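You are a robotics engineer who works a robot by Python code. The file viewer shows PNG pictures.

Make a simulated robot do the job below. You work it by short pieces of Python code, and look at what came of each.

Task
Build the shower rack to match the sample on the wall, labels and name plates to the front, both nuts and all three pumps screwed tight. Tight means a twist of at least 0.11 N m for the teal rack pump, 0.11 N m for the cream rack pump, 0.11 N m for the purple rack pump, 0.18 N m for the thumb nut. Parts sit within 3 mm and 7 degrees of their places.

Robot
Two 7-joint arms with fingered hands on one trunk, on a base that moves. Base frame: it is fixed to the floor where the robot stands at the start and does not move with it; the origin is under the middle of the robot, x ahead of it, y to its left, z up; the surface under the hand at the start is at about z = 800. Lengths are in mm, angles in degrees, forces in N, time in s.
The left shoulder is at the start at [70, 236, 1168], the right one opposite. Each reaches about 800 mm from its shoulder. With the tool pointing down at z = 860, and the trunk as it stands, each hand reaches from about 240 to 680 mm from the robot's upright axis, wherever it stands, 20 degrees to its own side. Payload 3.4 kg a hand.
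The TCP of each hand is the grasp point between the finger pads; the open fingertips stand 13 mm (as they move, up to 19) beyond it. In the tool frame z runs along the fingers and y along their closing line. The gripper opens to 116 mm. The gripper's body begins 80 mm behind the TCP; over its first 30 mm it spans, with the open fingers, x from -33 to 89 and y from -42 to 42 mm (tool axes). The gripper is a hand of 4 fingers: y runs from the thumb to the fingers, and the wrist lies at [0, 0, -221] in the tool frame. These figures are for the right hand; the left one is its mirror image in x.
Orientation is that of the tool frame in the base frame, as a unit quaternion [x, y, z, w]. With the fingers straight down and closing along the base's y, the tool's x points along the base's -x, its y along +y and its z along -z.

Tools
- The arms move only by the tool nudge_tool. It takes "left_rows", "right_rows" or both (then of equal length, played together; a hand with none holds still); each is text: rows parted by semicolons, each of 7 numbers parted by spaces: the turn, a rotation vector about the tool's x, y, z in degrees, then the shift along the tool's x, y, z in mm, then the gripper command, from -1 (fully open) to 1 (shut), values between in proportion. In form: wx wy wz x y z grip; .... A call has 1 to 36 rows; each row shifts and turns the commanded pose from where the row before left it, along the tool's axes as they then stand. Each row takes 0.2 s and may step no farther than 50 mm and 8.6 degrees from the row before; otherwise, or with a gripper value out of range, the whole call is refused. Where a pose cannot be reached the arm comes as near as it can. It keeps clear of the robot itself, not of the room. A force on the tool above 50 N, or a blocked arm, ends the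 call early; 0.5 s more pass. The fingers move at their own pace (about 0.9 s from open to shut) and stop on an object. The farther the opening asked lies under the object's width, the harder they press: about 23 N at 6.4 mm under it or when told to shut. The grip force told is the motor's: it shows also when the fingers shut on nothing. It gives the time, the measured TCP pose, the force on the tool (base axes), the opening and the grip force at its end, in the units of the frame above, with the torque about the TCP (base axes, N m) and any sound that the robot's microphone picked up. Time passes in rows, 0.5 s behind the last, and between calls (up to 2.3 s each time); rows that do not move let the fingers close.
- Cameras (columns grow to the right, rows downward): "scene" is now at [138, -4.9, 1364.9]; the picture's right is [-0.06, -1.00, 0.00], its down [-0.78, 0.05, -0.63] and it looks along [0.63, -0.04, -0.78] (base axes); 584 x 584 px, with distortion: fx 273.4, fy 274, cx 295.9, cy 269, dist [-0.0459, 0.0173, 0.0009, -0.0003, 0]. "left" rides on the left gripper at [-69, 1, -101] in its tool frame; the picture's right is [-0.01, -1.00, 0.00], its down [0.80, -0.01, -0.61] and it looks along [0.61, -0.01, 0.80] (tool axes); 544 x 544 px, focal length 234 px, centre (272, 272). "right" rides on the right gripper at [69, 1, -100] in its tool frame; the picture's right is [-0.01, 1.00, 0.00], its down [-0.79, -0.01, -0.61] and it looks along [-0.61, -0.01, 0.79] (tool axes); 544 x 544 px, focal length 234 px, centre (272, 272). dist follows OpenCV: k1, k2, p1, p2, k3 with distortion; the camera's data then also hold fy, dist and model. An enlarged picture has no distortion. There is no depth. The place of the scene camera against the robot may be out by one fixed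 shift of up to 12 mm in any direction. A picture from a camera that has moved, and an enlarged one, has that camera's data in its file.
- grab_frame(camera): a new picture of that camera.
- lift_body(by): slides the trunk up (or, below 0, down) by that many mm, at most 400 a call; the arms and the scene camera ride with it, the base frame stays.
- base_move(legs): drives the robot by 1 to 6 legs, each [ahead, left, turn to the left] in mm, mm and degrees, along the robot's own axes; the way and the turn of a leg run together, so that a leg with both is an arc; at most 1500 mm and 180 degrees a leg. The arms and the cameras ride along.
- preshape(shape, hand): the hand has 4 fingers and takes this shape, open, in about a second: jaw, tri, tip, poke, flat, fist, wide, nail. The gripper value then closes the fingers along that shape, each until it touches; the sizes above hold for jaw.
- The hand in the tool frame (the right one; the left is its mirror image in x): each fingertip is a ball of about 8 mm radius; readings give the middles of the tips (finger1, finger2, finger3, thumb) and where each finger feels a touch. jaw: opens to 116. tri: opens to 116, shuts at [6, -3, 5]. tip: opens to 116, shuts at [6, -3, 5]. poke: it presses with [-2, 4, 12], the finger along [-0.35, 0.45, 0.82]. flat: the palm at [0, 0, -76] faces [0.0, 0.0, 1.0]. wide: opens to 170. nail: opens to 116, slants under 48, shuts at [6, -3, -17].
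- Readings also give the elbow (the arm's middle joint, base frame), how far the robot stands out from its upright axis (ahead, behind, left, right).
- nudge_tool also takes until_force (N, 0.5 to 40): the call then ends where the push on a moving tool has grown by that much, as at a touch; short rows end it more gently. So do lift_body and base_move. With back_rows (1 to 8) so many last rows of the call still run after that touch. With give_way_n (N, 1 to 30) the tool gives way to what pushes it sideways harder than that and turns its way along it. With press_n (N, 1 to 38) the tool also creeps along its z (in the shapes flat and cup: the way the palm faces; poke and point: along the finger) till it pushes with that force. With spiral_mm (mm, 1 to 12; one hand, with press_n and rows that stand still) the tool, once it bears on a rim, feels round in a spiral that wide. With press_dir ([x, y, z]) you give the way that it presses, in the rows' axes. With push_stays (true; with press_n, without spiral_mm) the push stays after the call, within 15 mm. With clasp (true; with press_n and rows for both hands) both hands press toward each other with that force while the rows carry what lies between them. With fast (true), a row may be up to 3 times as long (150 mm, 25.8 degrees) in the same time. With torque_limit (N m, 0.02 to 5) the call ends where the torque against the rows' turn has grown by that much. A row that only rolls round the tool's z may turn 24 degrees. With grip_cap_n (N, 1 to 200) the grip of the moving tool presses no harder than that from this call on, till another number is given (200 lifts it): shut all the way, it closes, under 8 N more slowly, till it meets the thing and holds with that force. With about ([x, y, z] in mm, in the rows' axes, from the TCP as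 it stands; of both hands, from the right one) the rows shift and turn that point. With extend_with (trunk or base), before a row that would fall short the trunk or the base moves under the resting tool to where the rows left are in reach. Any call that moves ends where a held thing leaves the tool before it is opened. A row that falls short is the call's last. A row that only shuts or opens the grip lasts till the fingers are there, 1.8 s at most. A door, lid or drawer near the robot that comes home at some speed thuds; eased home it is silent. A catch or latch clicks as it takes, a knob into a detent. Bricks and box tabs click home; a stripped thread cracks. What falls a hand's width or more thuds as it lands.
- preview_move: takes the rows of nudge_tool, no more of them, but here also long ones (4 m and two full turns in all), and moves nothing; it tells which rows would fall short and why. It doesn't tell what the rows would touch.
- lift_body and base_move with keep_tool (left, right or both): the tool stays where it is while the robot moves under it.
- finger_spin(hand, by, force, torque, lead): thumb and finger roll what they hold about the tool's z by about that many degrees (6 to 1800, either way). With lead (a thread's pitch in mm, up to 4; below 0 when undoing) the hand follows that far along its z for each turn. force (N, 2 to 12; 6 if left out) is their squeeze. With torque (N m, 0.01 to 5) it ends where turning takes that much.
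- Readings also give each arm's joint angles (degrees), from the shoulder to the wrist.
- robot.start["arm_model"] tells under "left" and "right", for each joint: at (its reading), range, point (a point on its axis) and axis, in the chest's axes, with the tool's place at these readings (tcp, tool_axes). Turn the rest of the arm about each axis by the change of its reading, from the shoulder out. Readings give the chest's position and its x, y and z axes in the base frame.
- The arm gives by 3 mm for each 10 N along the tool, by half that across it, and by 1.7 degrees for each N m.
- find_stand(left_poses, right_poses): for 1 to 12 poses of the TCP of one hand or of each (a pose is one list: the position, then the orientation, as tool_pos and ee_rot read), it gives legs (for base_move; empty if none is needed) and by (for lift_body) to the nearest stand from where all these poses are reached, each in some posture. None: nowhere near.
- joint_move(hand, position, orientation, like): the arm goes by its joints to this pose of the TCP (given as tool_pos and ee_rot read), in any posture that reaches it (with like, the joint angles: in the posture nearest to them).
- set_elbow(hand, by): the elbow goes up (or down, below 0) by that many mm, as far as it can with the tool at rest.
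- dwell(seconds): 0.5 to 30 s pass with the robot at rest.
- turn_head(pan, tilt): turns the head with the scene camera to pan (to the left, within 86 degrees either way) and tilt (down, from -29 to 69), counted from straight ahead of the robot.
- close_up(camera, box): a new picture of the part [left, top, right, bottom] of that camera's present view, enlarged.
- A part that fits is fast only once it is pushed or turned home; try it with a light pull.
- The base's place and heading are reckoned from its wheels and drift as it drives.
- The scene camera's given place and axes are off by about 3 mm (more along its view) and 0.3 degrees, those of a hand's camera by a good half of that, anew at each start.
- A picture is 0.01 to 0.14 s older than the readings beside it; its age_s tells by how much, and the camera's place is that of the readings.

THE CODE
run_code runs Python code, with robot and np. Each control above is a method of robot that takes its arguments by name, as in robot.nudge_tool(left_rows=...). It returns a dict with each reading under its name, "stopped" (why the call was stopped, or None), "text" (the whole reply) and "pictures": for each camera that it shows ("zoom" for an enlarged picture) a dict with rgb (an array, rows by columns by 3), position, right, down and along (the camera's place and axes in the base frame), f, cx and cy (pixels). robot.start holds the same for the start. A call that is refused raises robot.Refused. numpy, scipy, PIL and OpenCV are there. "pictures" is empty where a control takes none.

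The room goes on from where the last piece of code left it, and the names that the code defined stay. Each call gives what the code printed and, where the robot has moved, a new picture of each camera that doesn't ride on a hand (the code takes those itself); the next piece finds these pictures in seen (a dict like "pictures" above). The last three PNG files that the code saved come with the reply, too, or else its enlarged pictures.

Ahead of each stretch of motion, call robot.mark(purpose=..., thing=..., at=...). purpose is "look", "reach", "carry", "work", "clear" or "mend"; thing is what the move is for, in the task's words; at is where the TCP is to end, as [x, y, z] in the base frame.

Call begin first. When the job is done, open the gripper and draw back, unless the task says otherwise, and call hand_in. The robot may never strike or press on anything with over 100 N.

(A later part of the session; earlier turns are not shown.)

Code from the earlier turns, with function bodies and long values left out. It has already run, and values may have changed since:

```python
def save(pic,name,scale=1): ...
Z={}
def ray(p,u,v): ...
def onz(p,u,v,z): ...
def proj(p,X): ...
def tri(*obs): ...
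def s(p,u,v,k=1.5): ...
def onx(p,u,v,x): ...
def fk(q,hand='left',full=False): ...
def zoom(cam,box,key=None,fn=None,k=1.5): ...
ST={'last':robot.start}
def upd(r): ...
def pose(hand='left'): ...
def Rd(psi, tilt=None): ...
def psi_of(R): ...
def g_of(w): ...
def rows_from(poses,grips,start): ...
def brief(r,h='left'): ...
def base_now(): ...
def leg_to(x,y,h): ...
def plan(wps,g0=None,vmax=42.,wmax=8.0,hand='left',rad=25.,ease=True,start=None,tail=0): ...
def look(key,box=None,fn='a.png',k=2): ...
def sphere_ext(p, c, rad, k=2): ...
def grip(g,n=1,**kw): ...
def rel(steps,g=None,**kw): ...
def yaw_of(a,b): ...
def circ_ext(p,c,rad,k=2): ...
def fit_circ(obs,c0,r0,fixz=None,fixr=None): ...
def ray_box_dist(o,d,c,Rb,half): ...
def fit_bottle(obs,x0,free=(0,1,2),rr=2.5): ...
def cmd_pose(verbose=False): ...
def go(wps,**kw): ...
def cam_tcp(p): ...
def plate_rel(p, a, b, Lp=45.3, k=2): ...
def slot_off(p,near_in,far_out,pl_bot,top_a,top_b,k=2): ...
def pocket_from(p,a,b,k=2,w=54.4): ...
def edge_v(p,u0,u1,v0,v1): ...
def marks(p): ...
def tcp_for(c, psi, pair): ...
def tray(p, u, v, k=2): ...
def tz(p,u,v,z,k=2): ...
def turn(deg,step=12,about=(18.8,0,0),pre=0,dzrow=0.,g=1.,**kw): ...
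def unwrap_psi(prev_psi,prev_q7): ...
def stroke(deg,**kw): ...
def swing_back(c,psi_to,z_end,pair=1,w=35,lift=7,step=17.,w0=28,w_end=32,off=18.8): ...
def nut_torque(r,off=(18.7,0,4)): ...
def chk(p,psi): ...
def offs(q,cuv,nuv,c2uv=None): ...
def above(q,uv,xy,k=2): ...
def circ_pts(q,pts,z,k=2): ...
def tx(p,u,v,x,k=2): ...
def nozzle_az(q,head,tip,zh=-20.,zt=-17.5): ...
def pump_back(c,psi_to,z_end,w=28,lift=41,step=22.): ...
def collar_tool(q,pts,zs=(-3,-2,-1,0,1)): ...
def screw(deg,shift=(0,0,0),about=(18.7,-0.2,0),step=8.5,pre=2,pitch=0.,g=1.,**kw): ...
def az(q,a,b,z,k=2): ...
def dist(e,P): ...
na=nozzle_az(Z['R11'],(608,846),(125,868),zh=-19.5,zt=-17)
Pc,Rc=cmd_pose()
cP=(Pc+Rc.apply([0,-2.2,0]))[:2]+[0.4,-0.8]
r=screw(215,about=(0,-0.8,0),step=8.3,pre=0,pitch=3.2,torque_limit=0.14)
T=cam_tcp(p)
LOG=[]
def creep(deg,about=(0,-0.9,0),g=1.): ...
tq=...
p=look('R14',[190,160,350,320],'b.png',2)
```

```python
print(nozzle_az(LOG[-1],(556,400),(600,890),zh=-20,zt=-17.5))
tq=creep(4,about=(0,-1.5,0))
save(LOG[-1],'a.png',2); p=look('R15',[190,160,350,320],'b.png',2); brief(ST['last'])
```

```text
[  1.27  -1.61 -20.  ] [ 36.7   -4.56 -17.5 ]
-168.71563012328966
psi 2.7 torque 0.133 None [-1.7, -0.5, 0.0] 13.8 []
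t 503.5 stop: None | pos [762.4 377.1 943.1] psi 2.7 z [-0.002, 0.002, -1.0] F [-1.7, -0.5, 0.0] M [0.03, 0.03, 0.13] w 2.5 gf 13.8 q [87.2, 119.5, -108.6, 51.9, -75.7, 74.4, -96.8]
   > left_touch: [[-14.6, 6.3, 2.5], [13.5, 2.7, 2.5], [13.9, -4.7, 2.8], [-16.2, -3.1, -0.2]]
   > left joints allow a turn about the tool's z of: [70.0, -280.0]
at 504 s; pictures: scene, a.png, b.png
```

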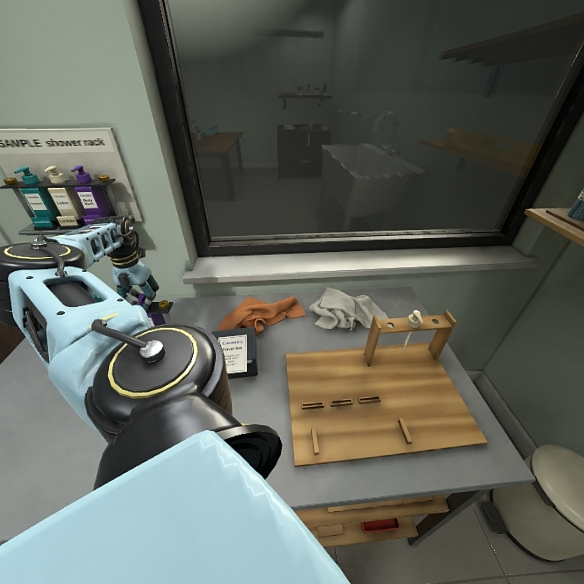

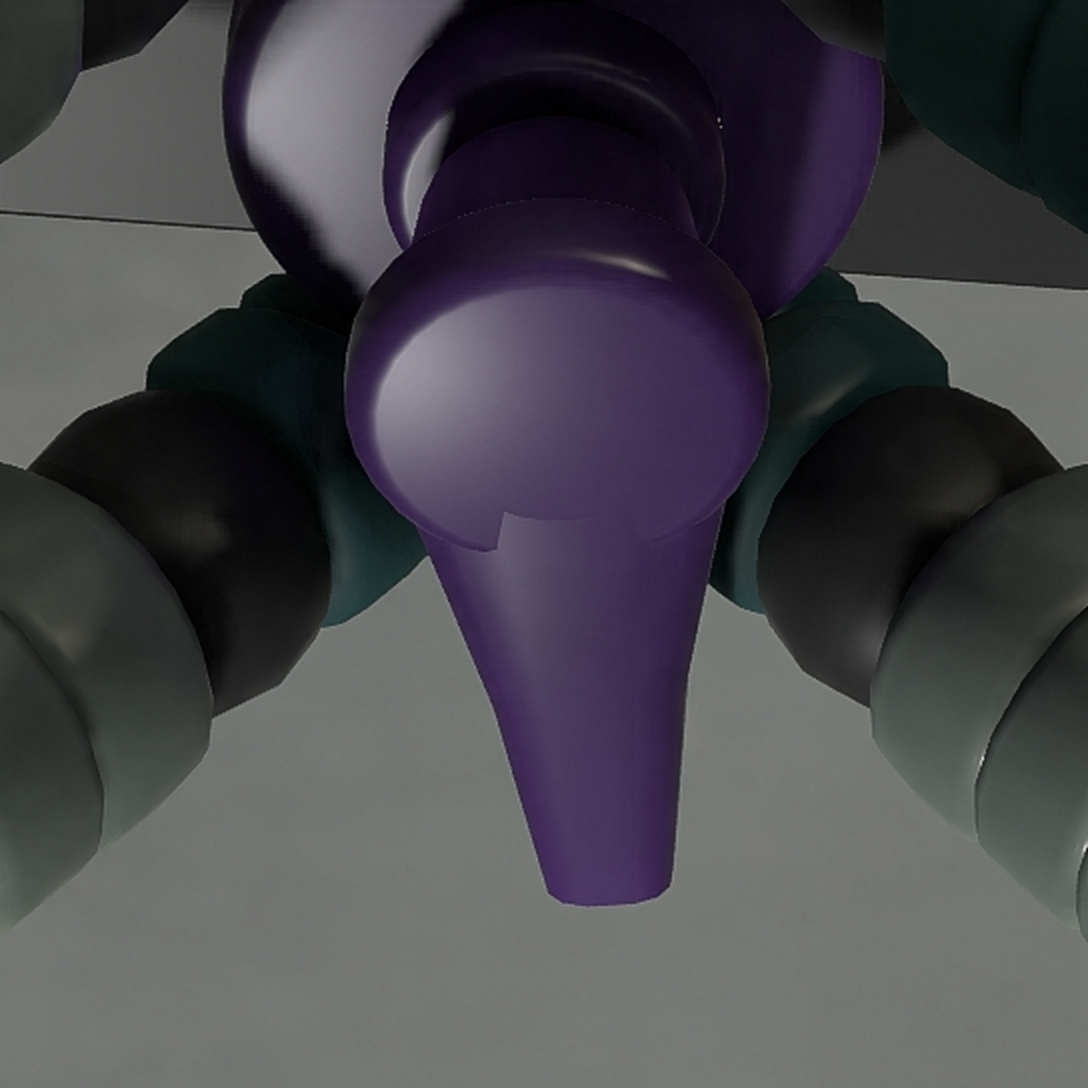

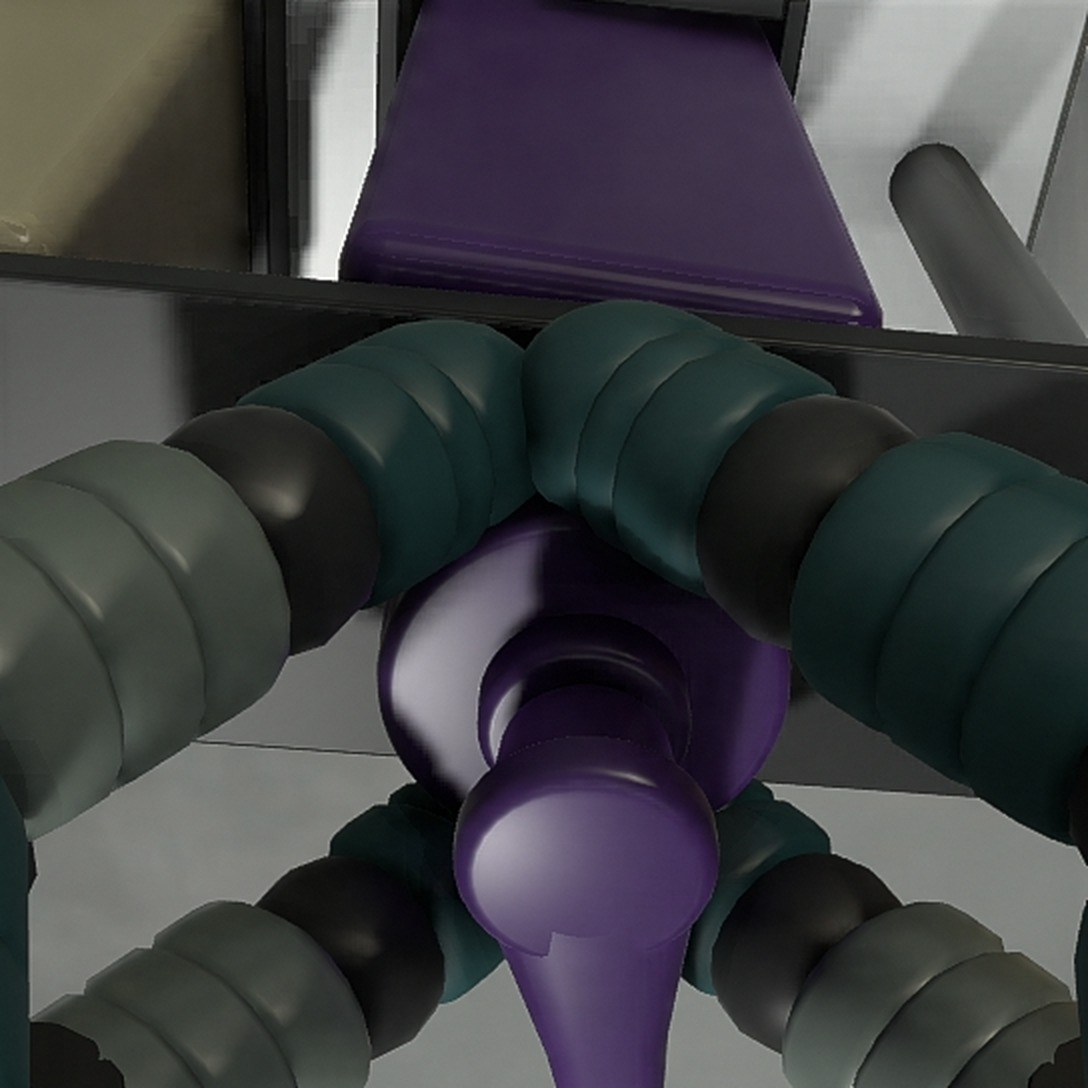

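```python
tq=creep(6,about=(0,-1.5,0))
save(LOG[-1],'a.png',2); brief(ST['last'])
```

```text
psi -3.3 torque 0.160 None [-0.1, -0.8, -0.2] 13.1 []
t 504.4 stop: None | pos [761.9 377.4 942.8] psi -3.3 z [-0.004, 0.004, -1.0] F [-0.1, -0.8, -0.2] M [0.03, -0.01, 0.16] w 2.1 gf 13.1 q [87.1, 119.6, -108.6, 52.0, -75.7, 74.4, -102.8]
   > left_touch: [[-13.9, 5.4, 3.2], [14.8, 3.1, 1.8], [14.3, -4.7, 2.8], [-16.1, -2.9, -1.0]]
   > left joints allow a turn about the tool's z of: [70.0, -280.0]
at 504 s; pictures: scene, a.png
```

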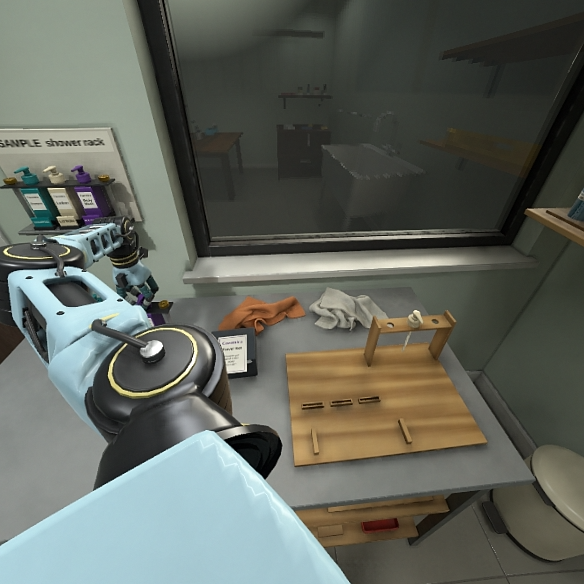

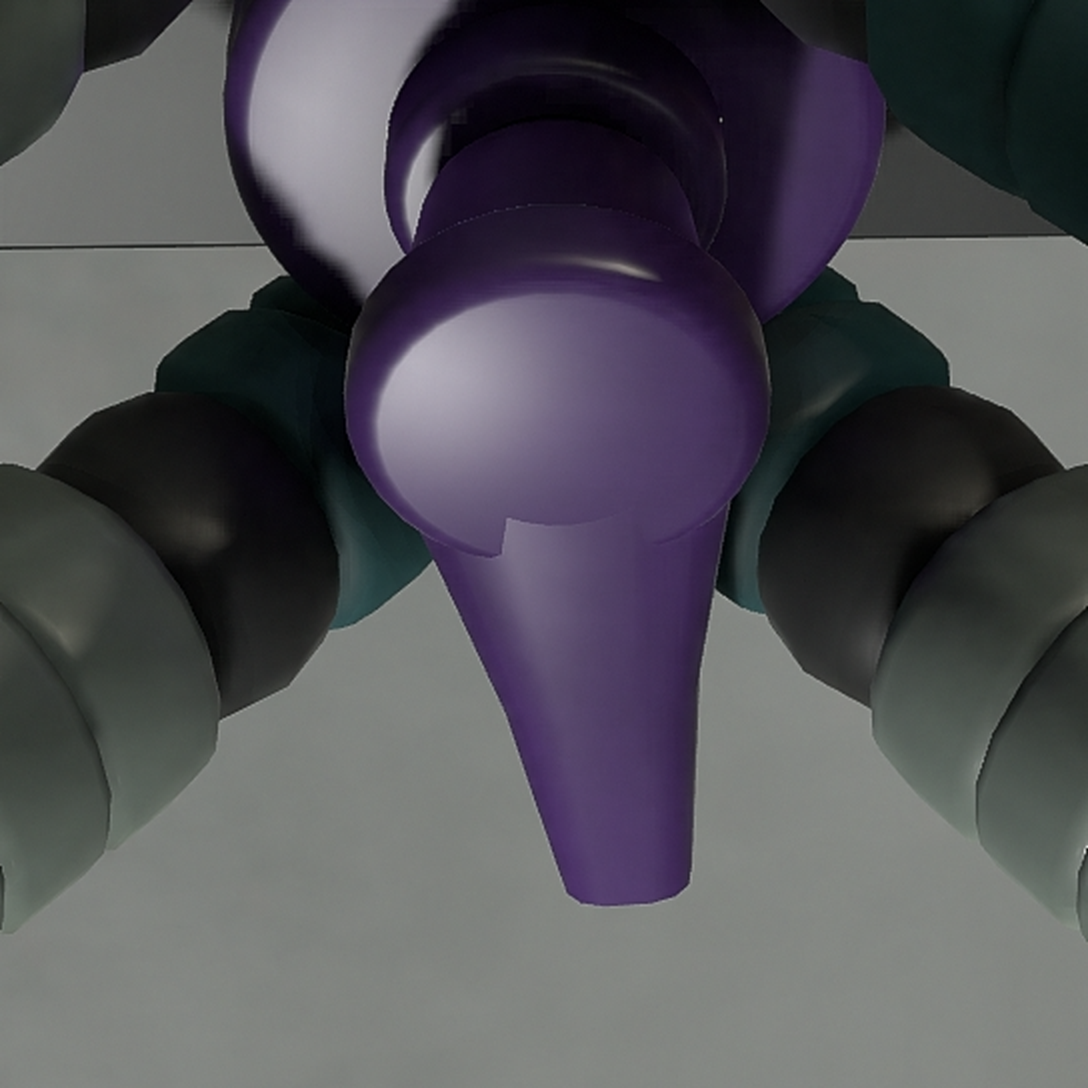

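```python
tq=creep(6,about=(0,-1.5,0))
save(LOG[-1],'a.png',2); brief(ST['last']); p=look('R16',[190,160,350,320],'b.png',2)
```

```text
psi -8.9 torque 0.209 None [0.7, 0.3, -0.7] 12.9 []
t 505.3 stop: None | pos [762.  377.1 943.6] psi -8.9 z [-0.004, -0.002, -1.0] F [0.7, 0.3, -0.7] M [0.01, -0.01, 0.21] w 2.3 gf 12.9 q [87.4, 119.5, -108.7, 51.6, -75.5, 74.7, -108.9]
   > left_touch: [[-13.9, 5.9, 3.0], [15.9, 3.5, 1.5], [14.5, -5.1, 3.1], [-16.0, -4.1, -1.9]]
   > left joints allow a turn about the tool's z of: [60.0, -290.0]
at 505 s; pictures: scene, a.png, b.png
```

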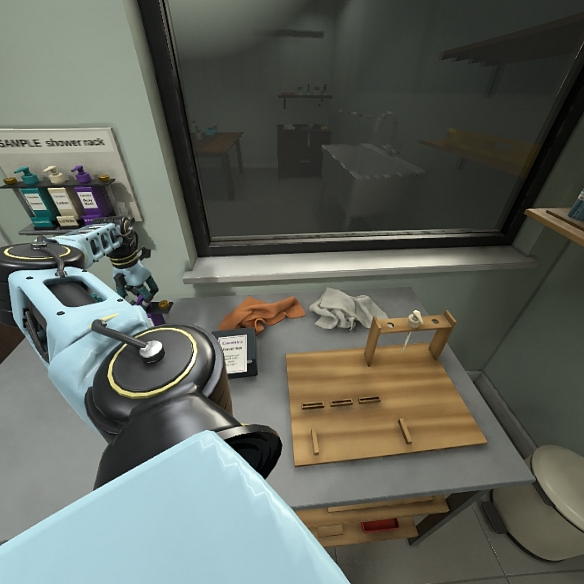

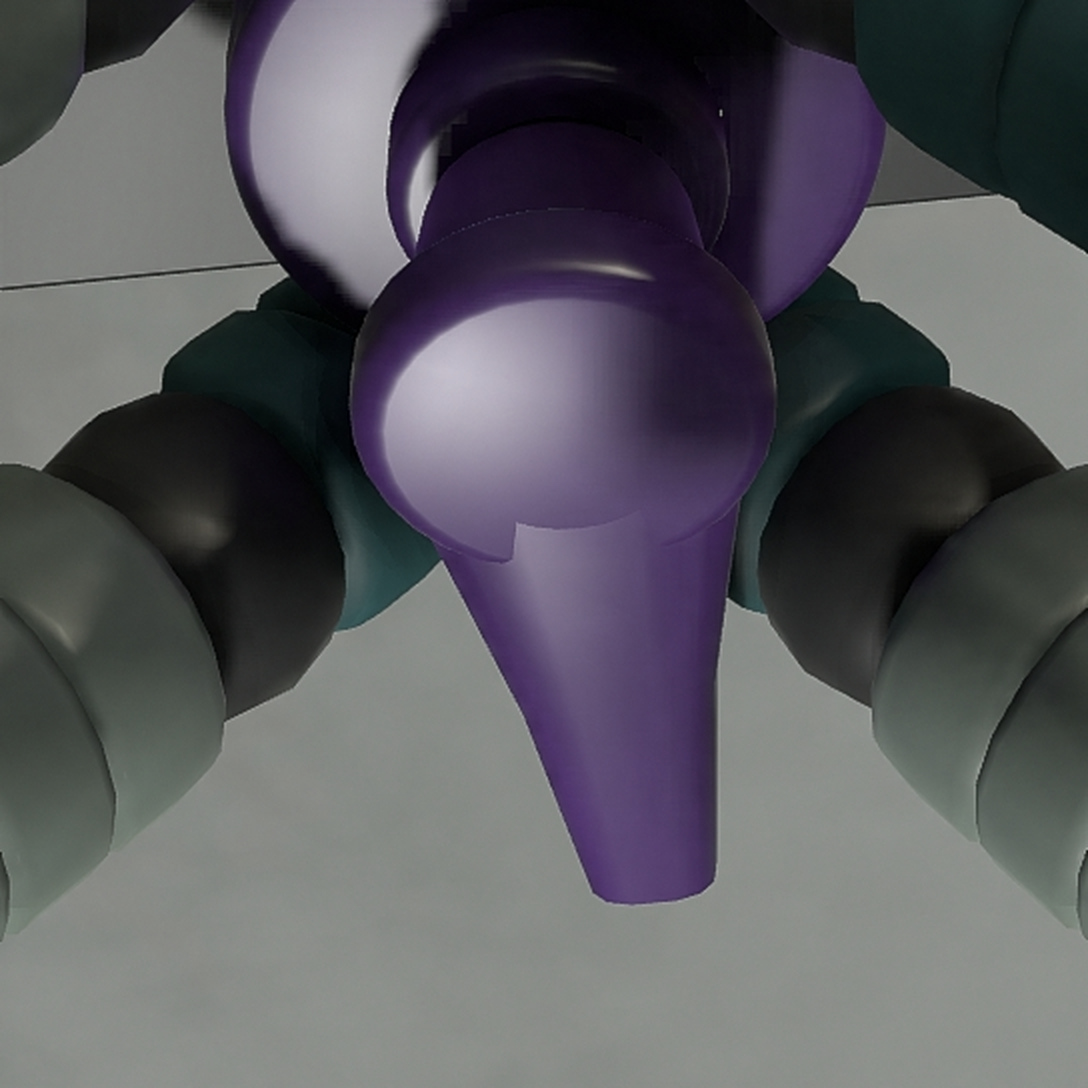

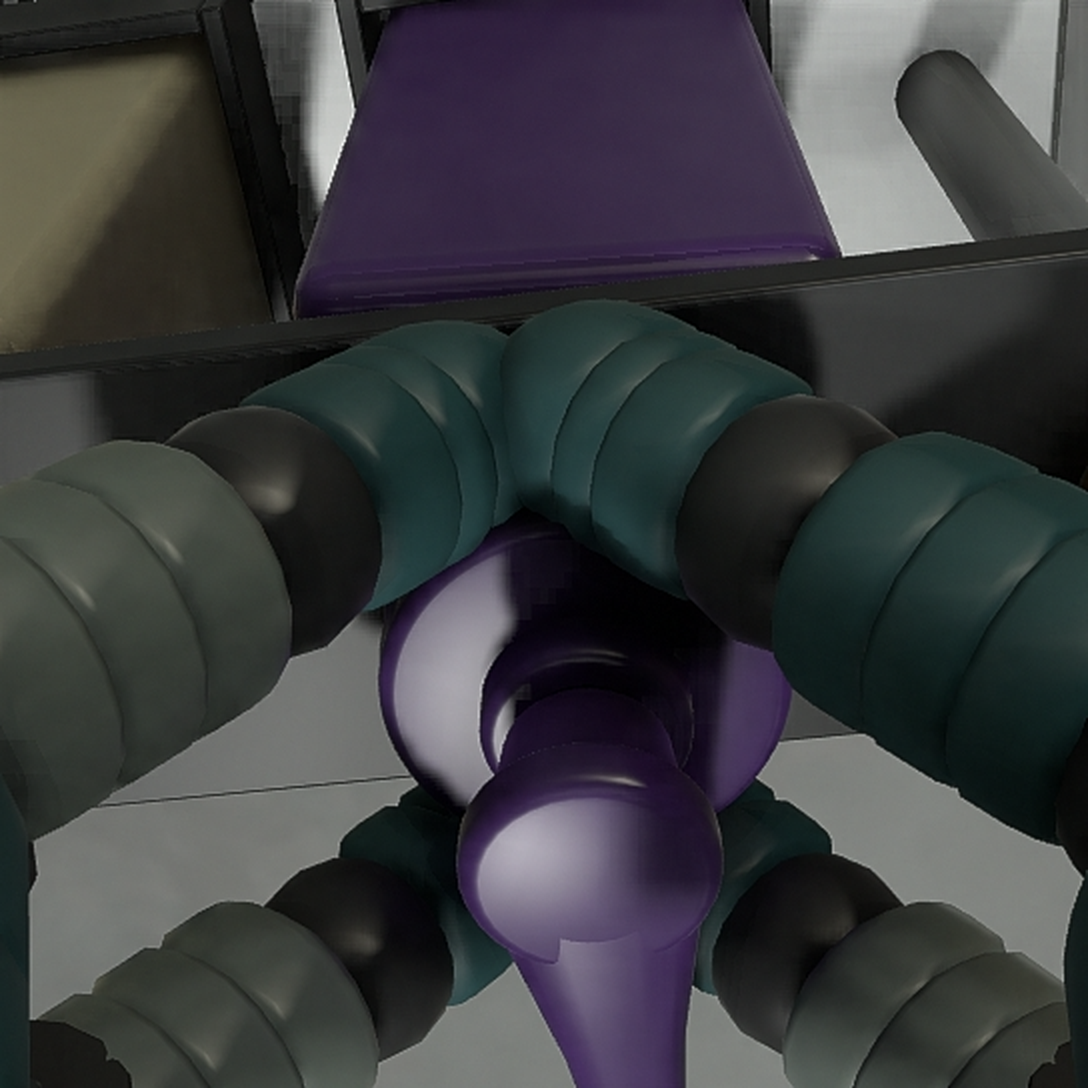

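```python
robot.mark(purpose='clear',thing='purple rack pump',at=[762,376,1000])
grip(g_of(30))
Pc,Rc=cmd_pose(); cP=(Pc+Rc.apply([0,-1.5,0]))[:2]; print(cP)
cc=np.array([655.0,-338.0])
robot.mark(purpose='reach',thing='cream rack pump',at=[cc[0],cc[1],965.5])
go([((cP[0],cP[1],952),-7,30),((cP[0],cP[1],1005),-5,30),((690,30,1035),50,30),((cc[0],cc[1]+25,1035),93.3,30),((cc[0],cc[1],1012),93.3,30)],rad=14,tail=1)
p=look('X2',[190,160,350,320],'b.png',2); print(cam_tcp(p),cmd_pose()[0])
```

```text
t 506.7 stop: None | pos [761.9 376.9 943.8] psi -9.4 z [-0.006, -0.002, -1.0] F [-0.8, -0.6, -1.0] M [-0.04, 0.0, -0.01] w 29.5 gf 0.0 q [87.4, 119.5, -108.7, 51.6, -75.5, 74.8, -109.3]
   > left_mean force: [0.31, 0.26, 0.2]
   > right_mean force: [0.0, -0.14, 0.17]
   > left joints allow a turn about the tool's z of: [60.0, -290.0]
[762.13 375.89]
t 512.0 stop: None | pos [ 654.6 -338.2 1009.7] psi 93.5 z [-0.001, 0.001, -1.0] F [0.5, -0.9, 0.2] M [0.01, 0.0, 0.01] w 29.5 gf 0.1 q [79.6, 37.6, -68.9, 55.9, -105.1, 97.2, 79.5]
   > left joints allow a turn about the tool's z of: [250.0, -90.0]
[ 655.44 -338.58 1009.8 ] [ 654.62 -338.   1011.86]
at 512 s; pictures: scene, b.png
```

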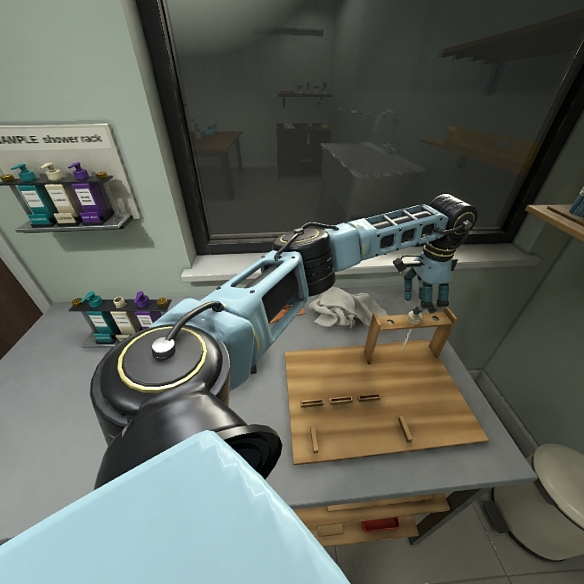

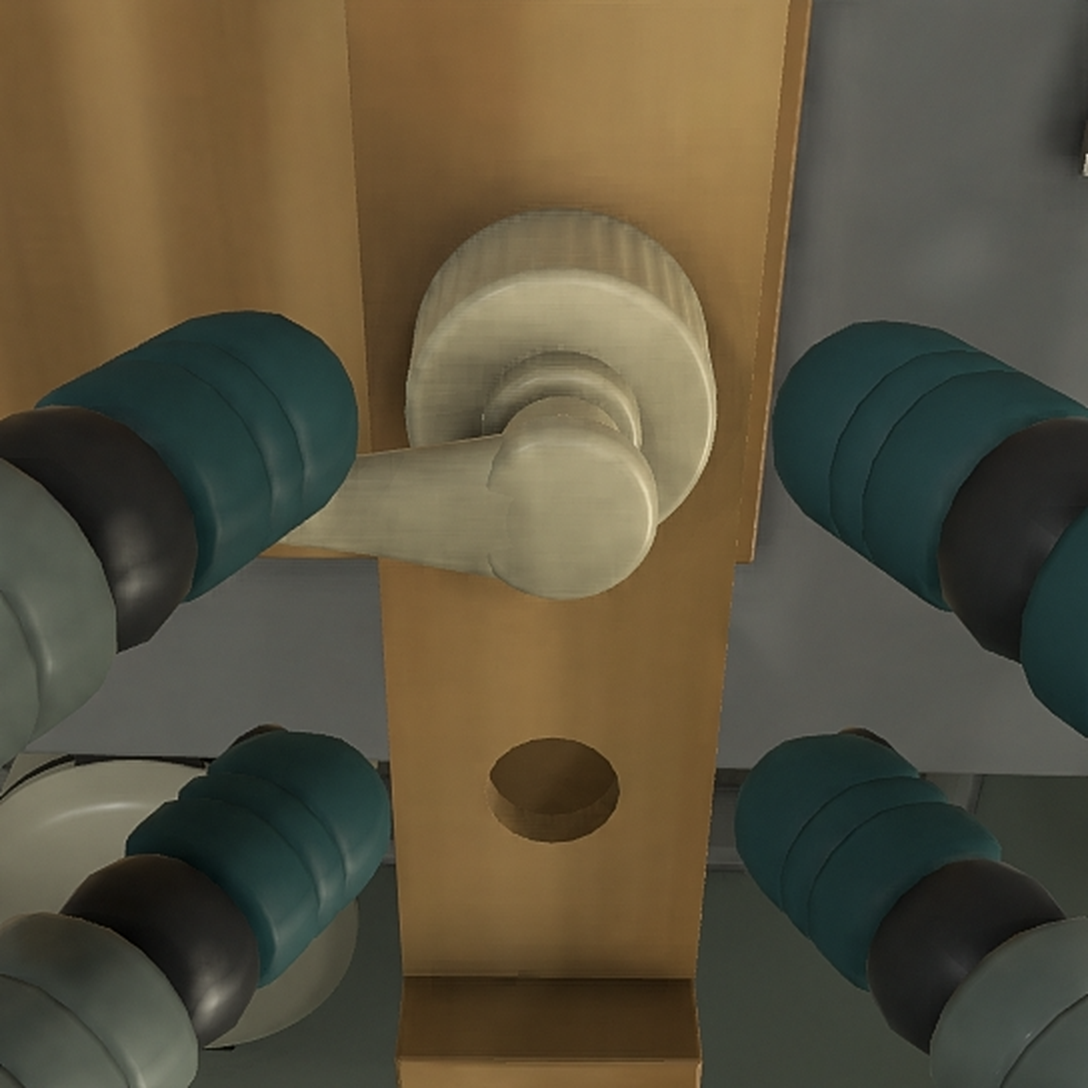

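```python
q=Z['X2']; T=cam_tcp(q); R=pose()[1]
c,r_,res=circ_pts(q,[(416,328),(437,274),(490,227),(562,208),(635,227),(685,272),(707,325)],950.); print(c,r_,res,R.inv().apply(np.r_[c,950]-T))
c2_,r_,res=circ_pts(q,[(406,410),(411,446),(438,323),(490,283),(562,266),(635,284),(692,335),(717,410),(703,470),(660,521)],965.5); print(c2_,r_,res,R.inv().apply(np.r_[c2_,965.5]-T))
act=(T+pose()[0])/2
tg=(c+c2_)/2+(act-T)[:2]; print(tg)
go([((tg[0],tg[1],998),93.3,30),((tg[0],tg[1],965.8),93.3,26)],vmax=16,rad=8,tail=1)
p=look('X3',[190,160,350,320],'b.png',2); print(cam_tcp(p),cmd_pose()[0])
```

```text
[ 655.16 -337.61] 15.627363923081417 [ 0.01  0.01 -0.06  0.05  0.   -0.01 -0.  ] [-0.89  0.14 59.8 ]
[ 655.11 -337.52] 15.23645536793867 [ 0.01 -0.01  0.01 -0.03  0.05 -0.01 -0.09  0.07  0.05 -0.05] [-1.01  0.2  44.3 ]
[ 654.71 -337.38]
t 513.2 stop: None | pos [ 655.4 -338.3  965.6] psi 93.4 z [-0.001, 0.001, -1.0] F [-0.7, -0.2, 0.0] M [-0.01, -0.04, 0.01] w 26.6 gf 0.0 q [75.3, 37.3, -69.9, 55.1, -105.9, 92.1, 79.1]
   > left joints allow a turn about the tool's z of: [250.0, -90.0]
[ 655.94 -336.59  965.3 ] [ 654.7  -337.68  965.37]
at 513 s; pictures: scene, b.png
```

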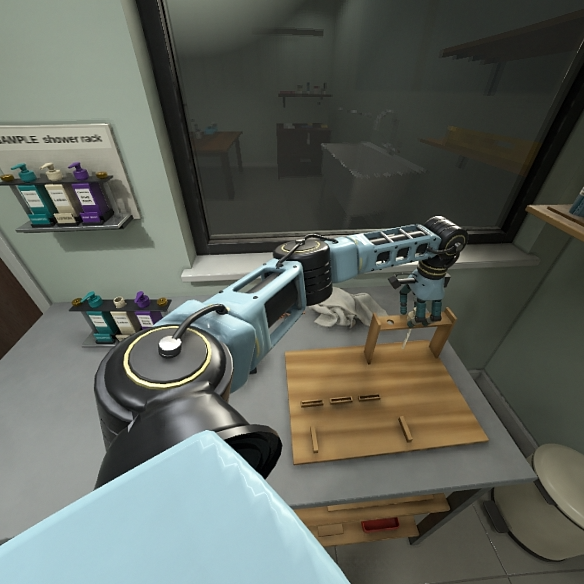

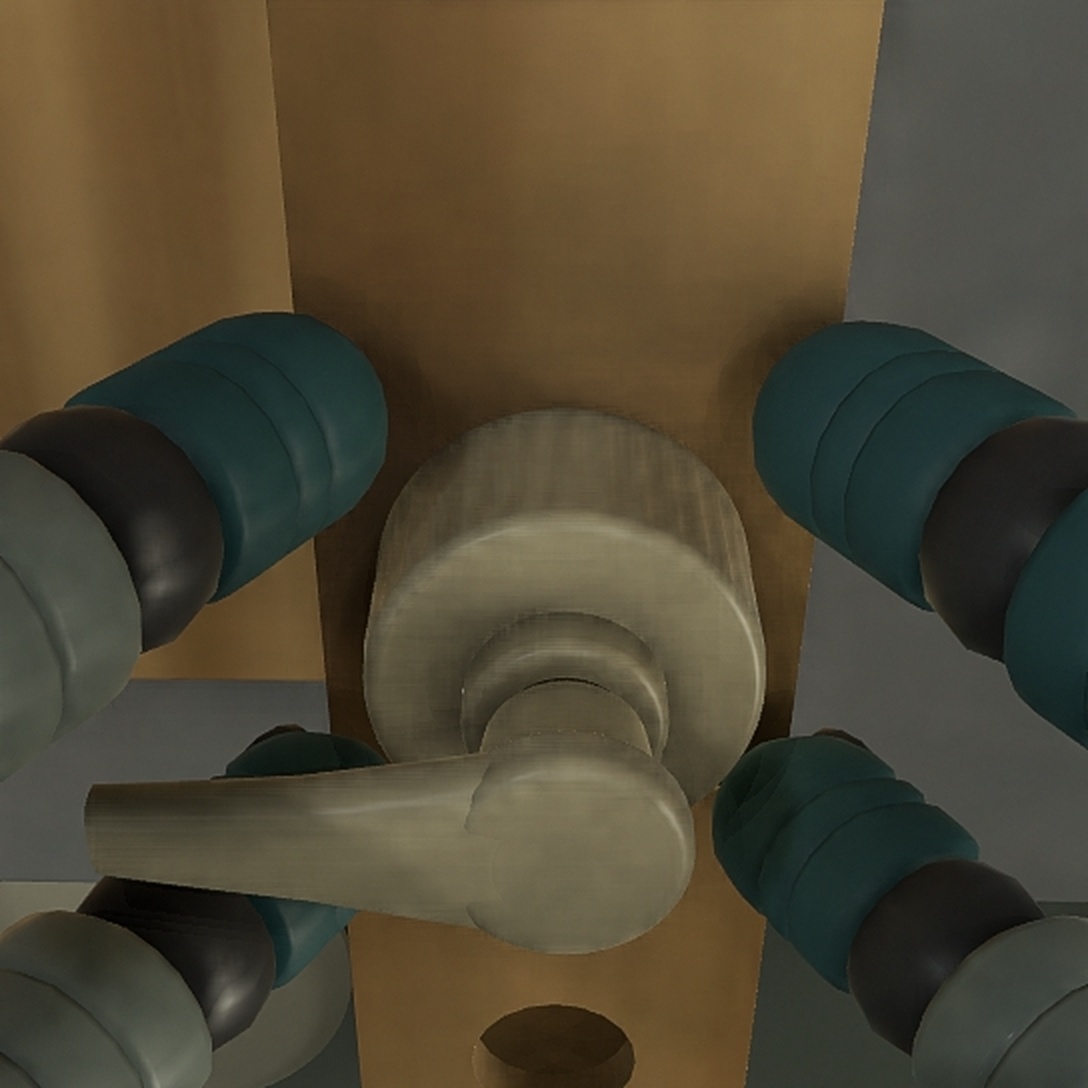

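```python
r=upd(robot.nudge_tool(left_rows='0 0 0 0 0 0 %.3f; 0 0 0 0 0 0 1; 0 0 0 0 0 0 1; 0 0 0 0 0 0 1'%g_of(18),grip_cap_n=9)); ST['g']=1.; brief(r); print(r['left_fingertips'])
assert sum(t_ is not None and t_!='-' for t_ in r['left_touch'])>=3, r['left_touch']
robot.mark(purpose='carry',thing='cream rack pump',at=[764,445,950])
r=go([((654.9,-337.7,1100),93.3,None),((652,-334,1112),94,None),((625,-270,1114),108,None)],vmax=22,rad=6); print(r['left_fingertips'])
p=look('X5',[190,160,350,320],'b.png',2)
```

```text
t 515.1 stop: None | pos [ 655.4 -338.2  965.7] psi 93.4 z [-0.001, 0.001, -1.0] F [0.2, 0.3, -0.5] M [0.02, -0.03, -0.01] w 8.7 gf 6.6 q [75.3, 37.4, -69.9, 55.2, -105.9, 92.1, 79.1]
   > left_mean force: [-0.16, 0.0, 0.06]
   > left_touch: [[-12.6, 9.1, 4.1], [13.9, 7.3, 3.6], [14.1, -7.5, 4.1], [-13.5, -8.1, 3.5]]
   > right_mean force: [-0.15, 0.19, -0.13]
   > left joints allow a turn about the tool's z of: [250.0, -90.0]
[[-18.9, 9.5, 4.0], [19.0, 9.7, 4.5], [18.9, -11.5, 3.9], [-19.3, -10.2, 4.1]]
t 518.2 stop: None | pos [ 626.  -267.7 1111.3] psi 107.7 z [-0.001, -0.002, -1.0] F [-0.4, 0.3, 0.2] M [0.03, 0.01, 0.0] w 8.5 gf 9.1 q [88.3, 53.8, -69.7, 81.7, -94.0, 108.3, 105.0]
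   > left_touch: [[-13.3, 5.8, 2.0], [14.2, 5.1, 3.3], [13.0, -8.8, 2.8], [-13.9, -6.5, 3.6]]
   > left joints allow a turn about the tool's z of: [270.0, -60.0]
[[-18.6, 6.6, 3.0], [19.2, 8.7, 3.9], [18.9, -11.5, 3.9], [-20.0, -9.2, 3.2]]
at 518 s; pictures: scene, b.png
```

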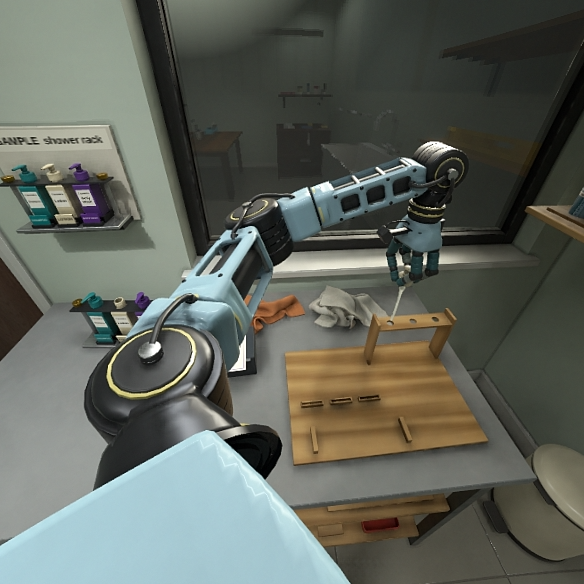

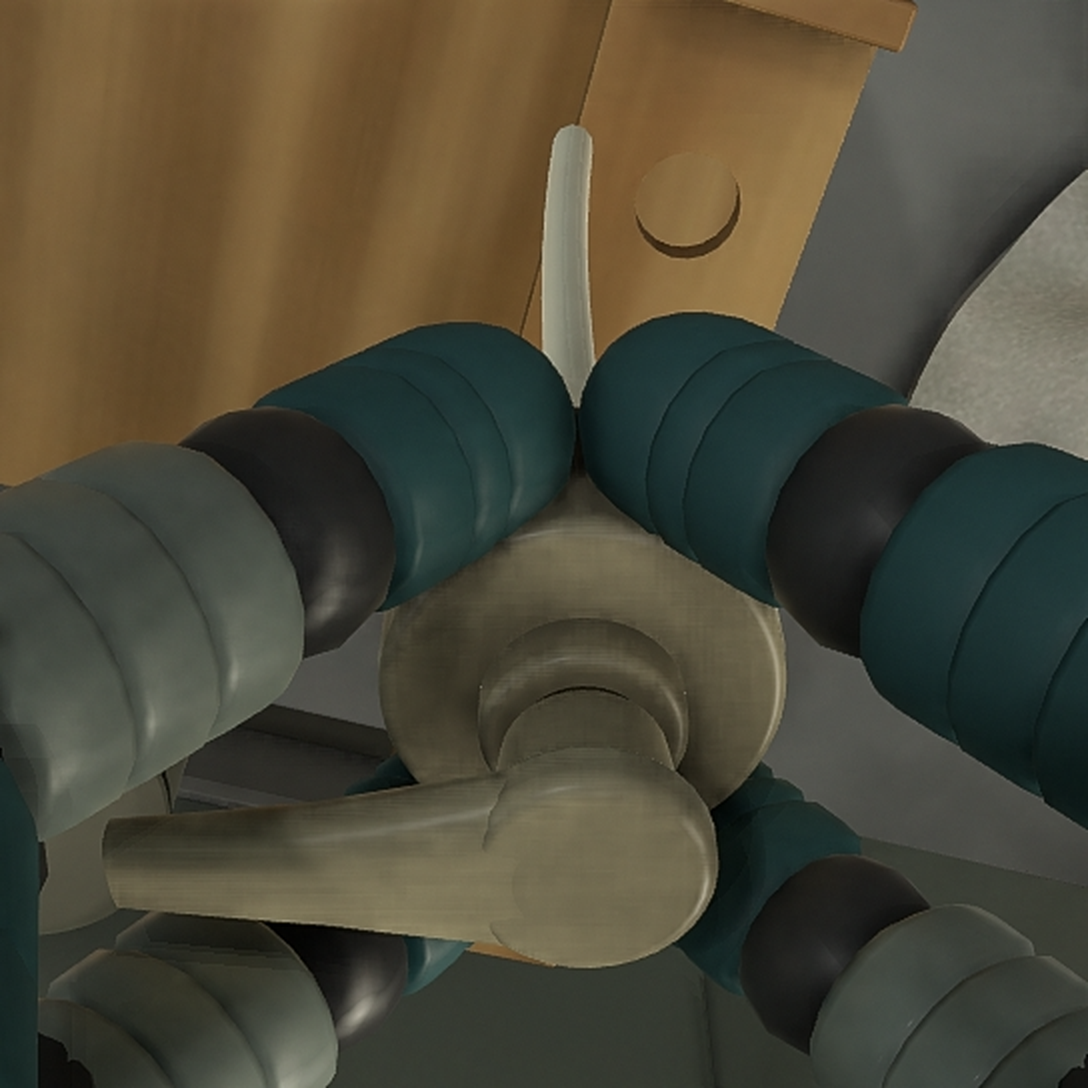

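```python
lg=leg_to(70,112,-60); print(lg)
r=upd(robot.base_move(legs=[lg])); brief(r); print(base_now(), ST['last']['chest position'])
ps=258
r=go([((675,60,1116),160,None),((759,420,1114),251,None),((766.0,445,1097),ps,None)],rad=40,tail=1); print(r['left_fingertips'])
p=look('X7z',[215,120,335,240],'b.png',2); T=cam_tcp(p); print(T,cmd_pose()[0])
p=look('X7b',[190,160,350,320],'a.png',2)
sc=robot.grab_frame(camera='scene')['pictures']['scene']; u=proj(sc,[770,445,975])
zoom('scene',[u[0]-30,u[1]-30,u[0]+30,u[1]+30],'X7s','c.png',2)
```

```text
[-78.1, 41.7, 0.3]
t 520.2 stop: None | pos [ 624.8 -179.9 1113.2] psi 107.7 z [-0.001, -0.002, -1.0] F [0.6, 0.0, 1.0] M [0.02, -0.01, -0.03] w 8.5 gf 9.0 q [88.3, 53.9, -69.7, 81.8, -93.9, 108.3, 105.1]
   > left_touch: [[-12.3, 6.0, 2.6], [13.9, 5.9, 3.1], [12.9, -9.4, 3.2], [-13.5, -7.4, 3.4]]
[ 71.2 108.1 -60.2] [73.9, 106.7, 1237.1]
t 525.7 stop: None | pos [ 768.2  445.  1098.6] psi -102.3 z [-0.001, 0.004, -1.0] F [-0.6, -0.6, 0.0] M [0.03, 0.01, -0.03] w 8.5 gf 8.9 q [71.6, 122.1, -73.5, 54.7, -82.7, 96.1, 162.3]
   > left_touch: [[-14.3, 4.8, 2.5], [13.9, 5.7, 2.6], [13.9, -9.1, 3.3], [-14.1, -7.5, 2.0]]
   > left joints allow a turn about the tool's z of: [330.0, -10.0]
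[[-18.6, 6.6, 3.0], [18.5, 7.6, 2.4], [18.9, -9.9, 3.0], [-19.7, -7.7, 2.5]]
[ 767.65  443.04 1098.28] [ 766.86  444.95 1096.37]
at 526 s; pictures: scene, b.png, a.png, c.png
```

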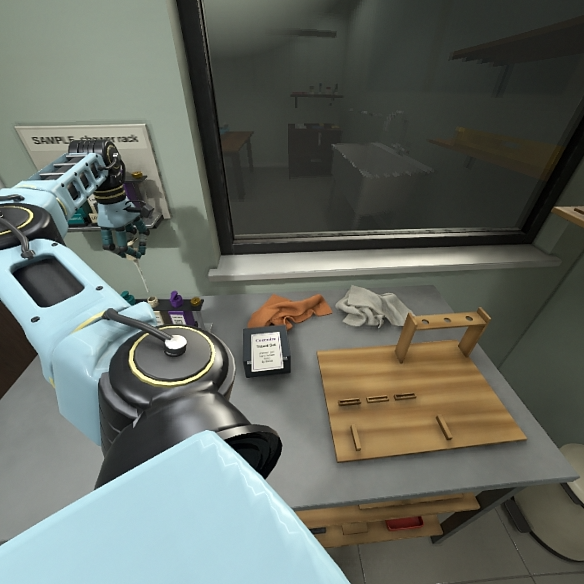

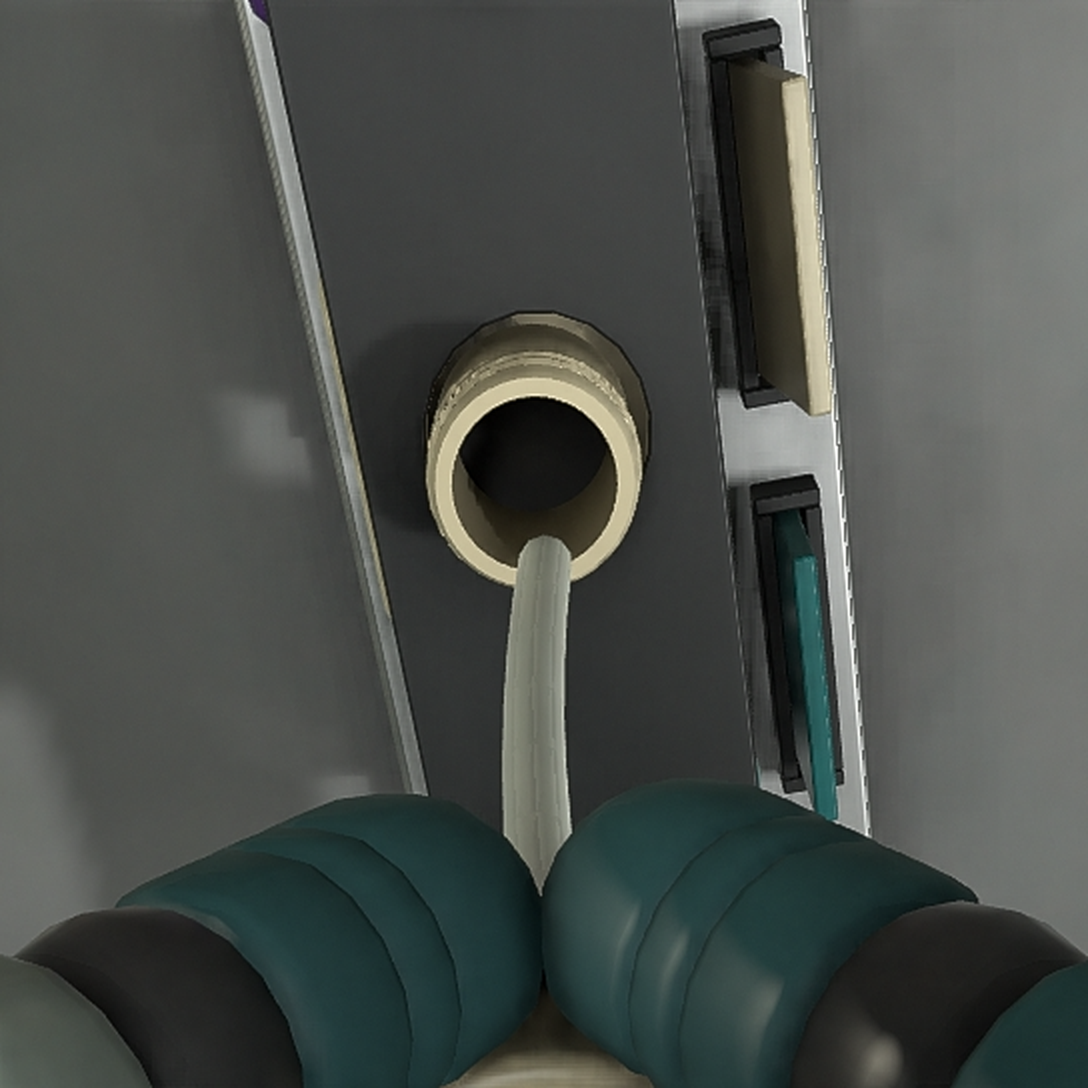

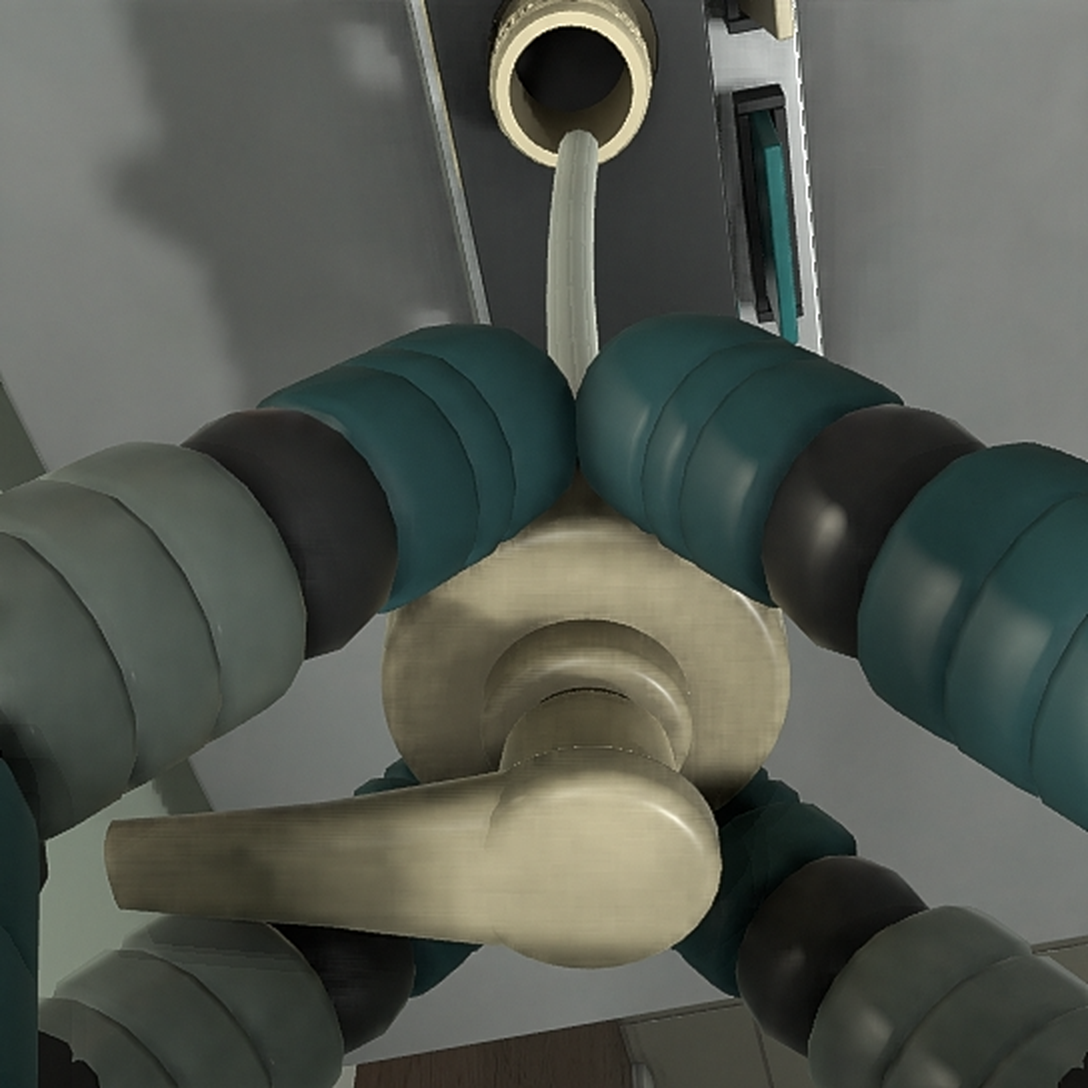

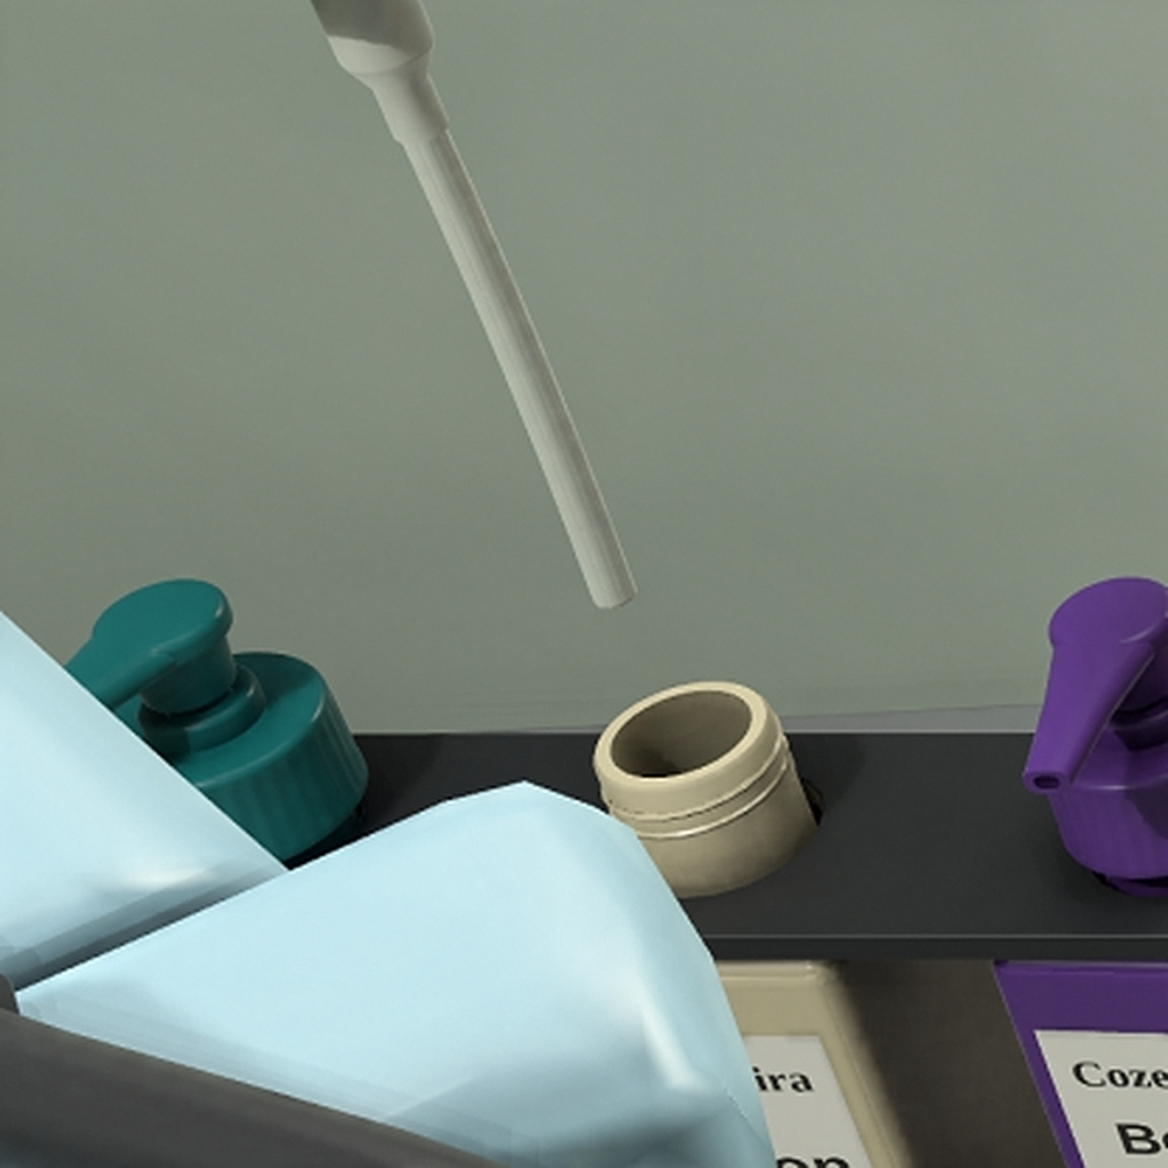

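```python
p=look('NP1',[265,112,335,182],'a.png',2)
p=look('NP2',[275,160,345,230],'b.png',2)
p=look('NP3',[245,20,365,140],'c.png',2)
print(p['position'])
```

```text
[ 753.9  375.1 1198.4]
at 526 s; pictures: a.png, b.png, c.png
```

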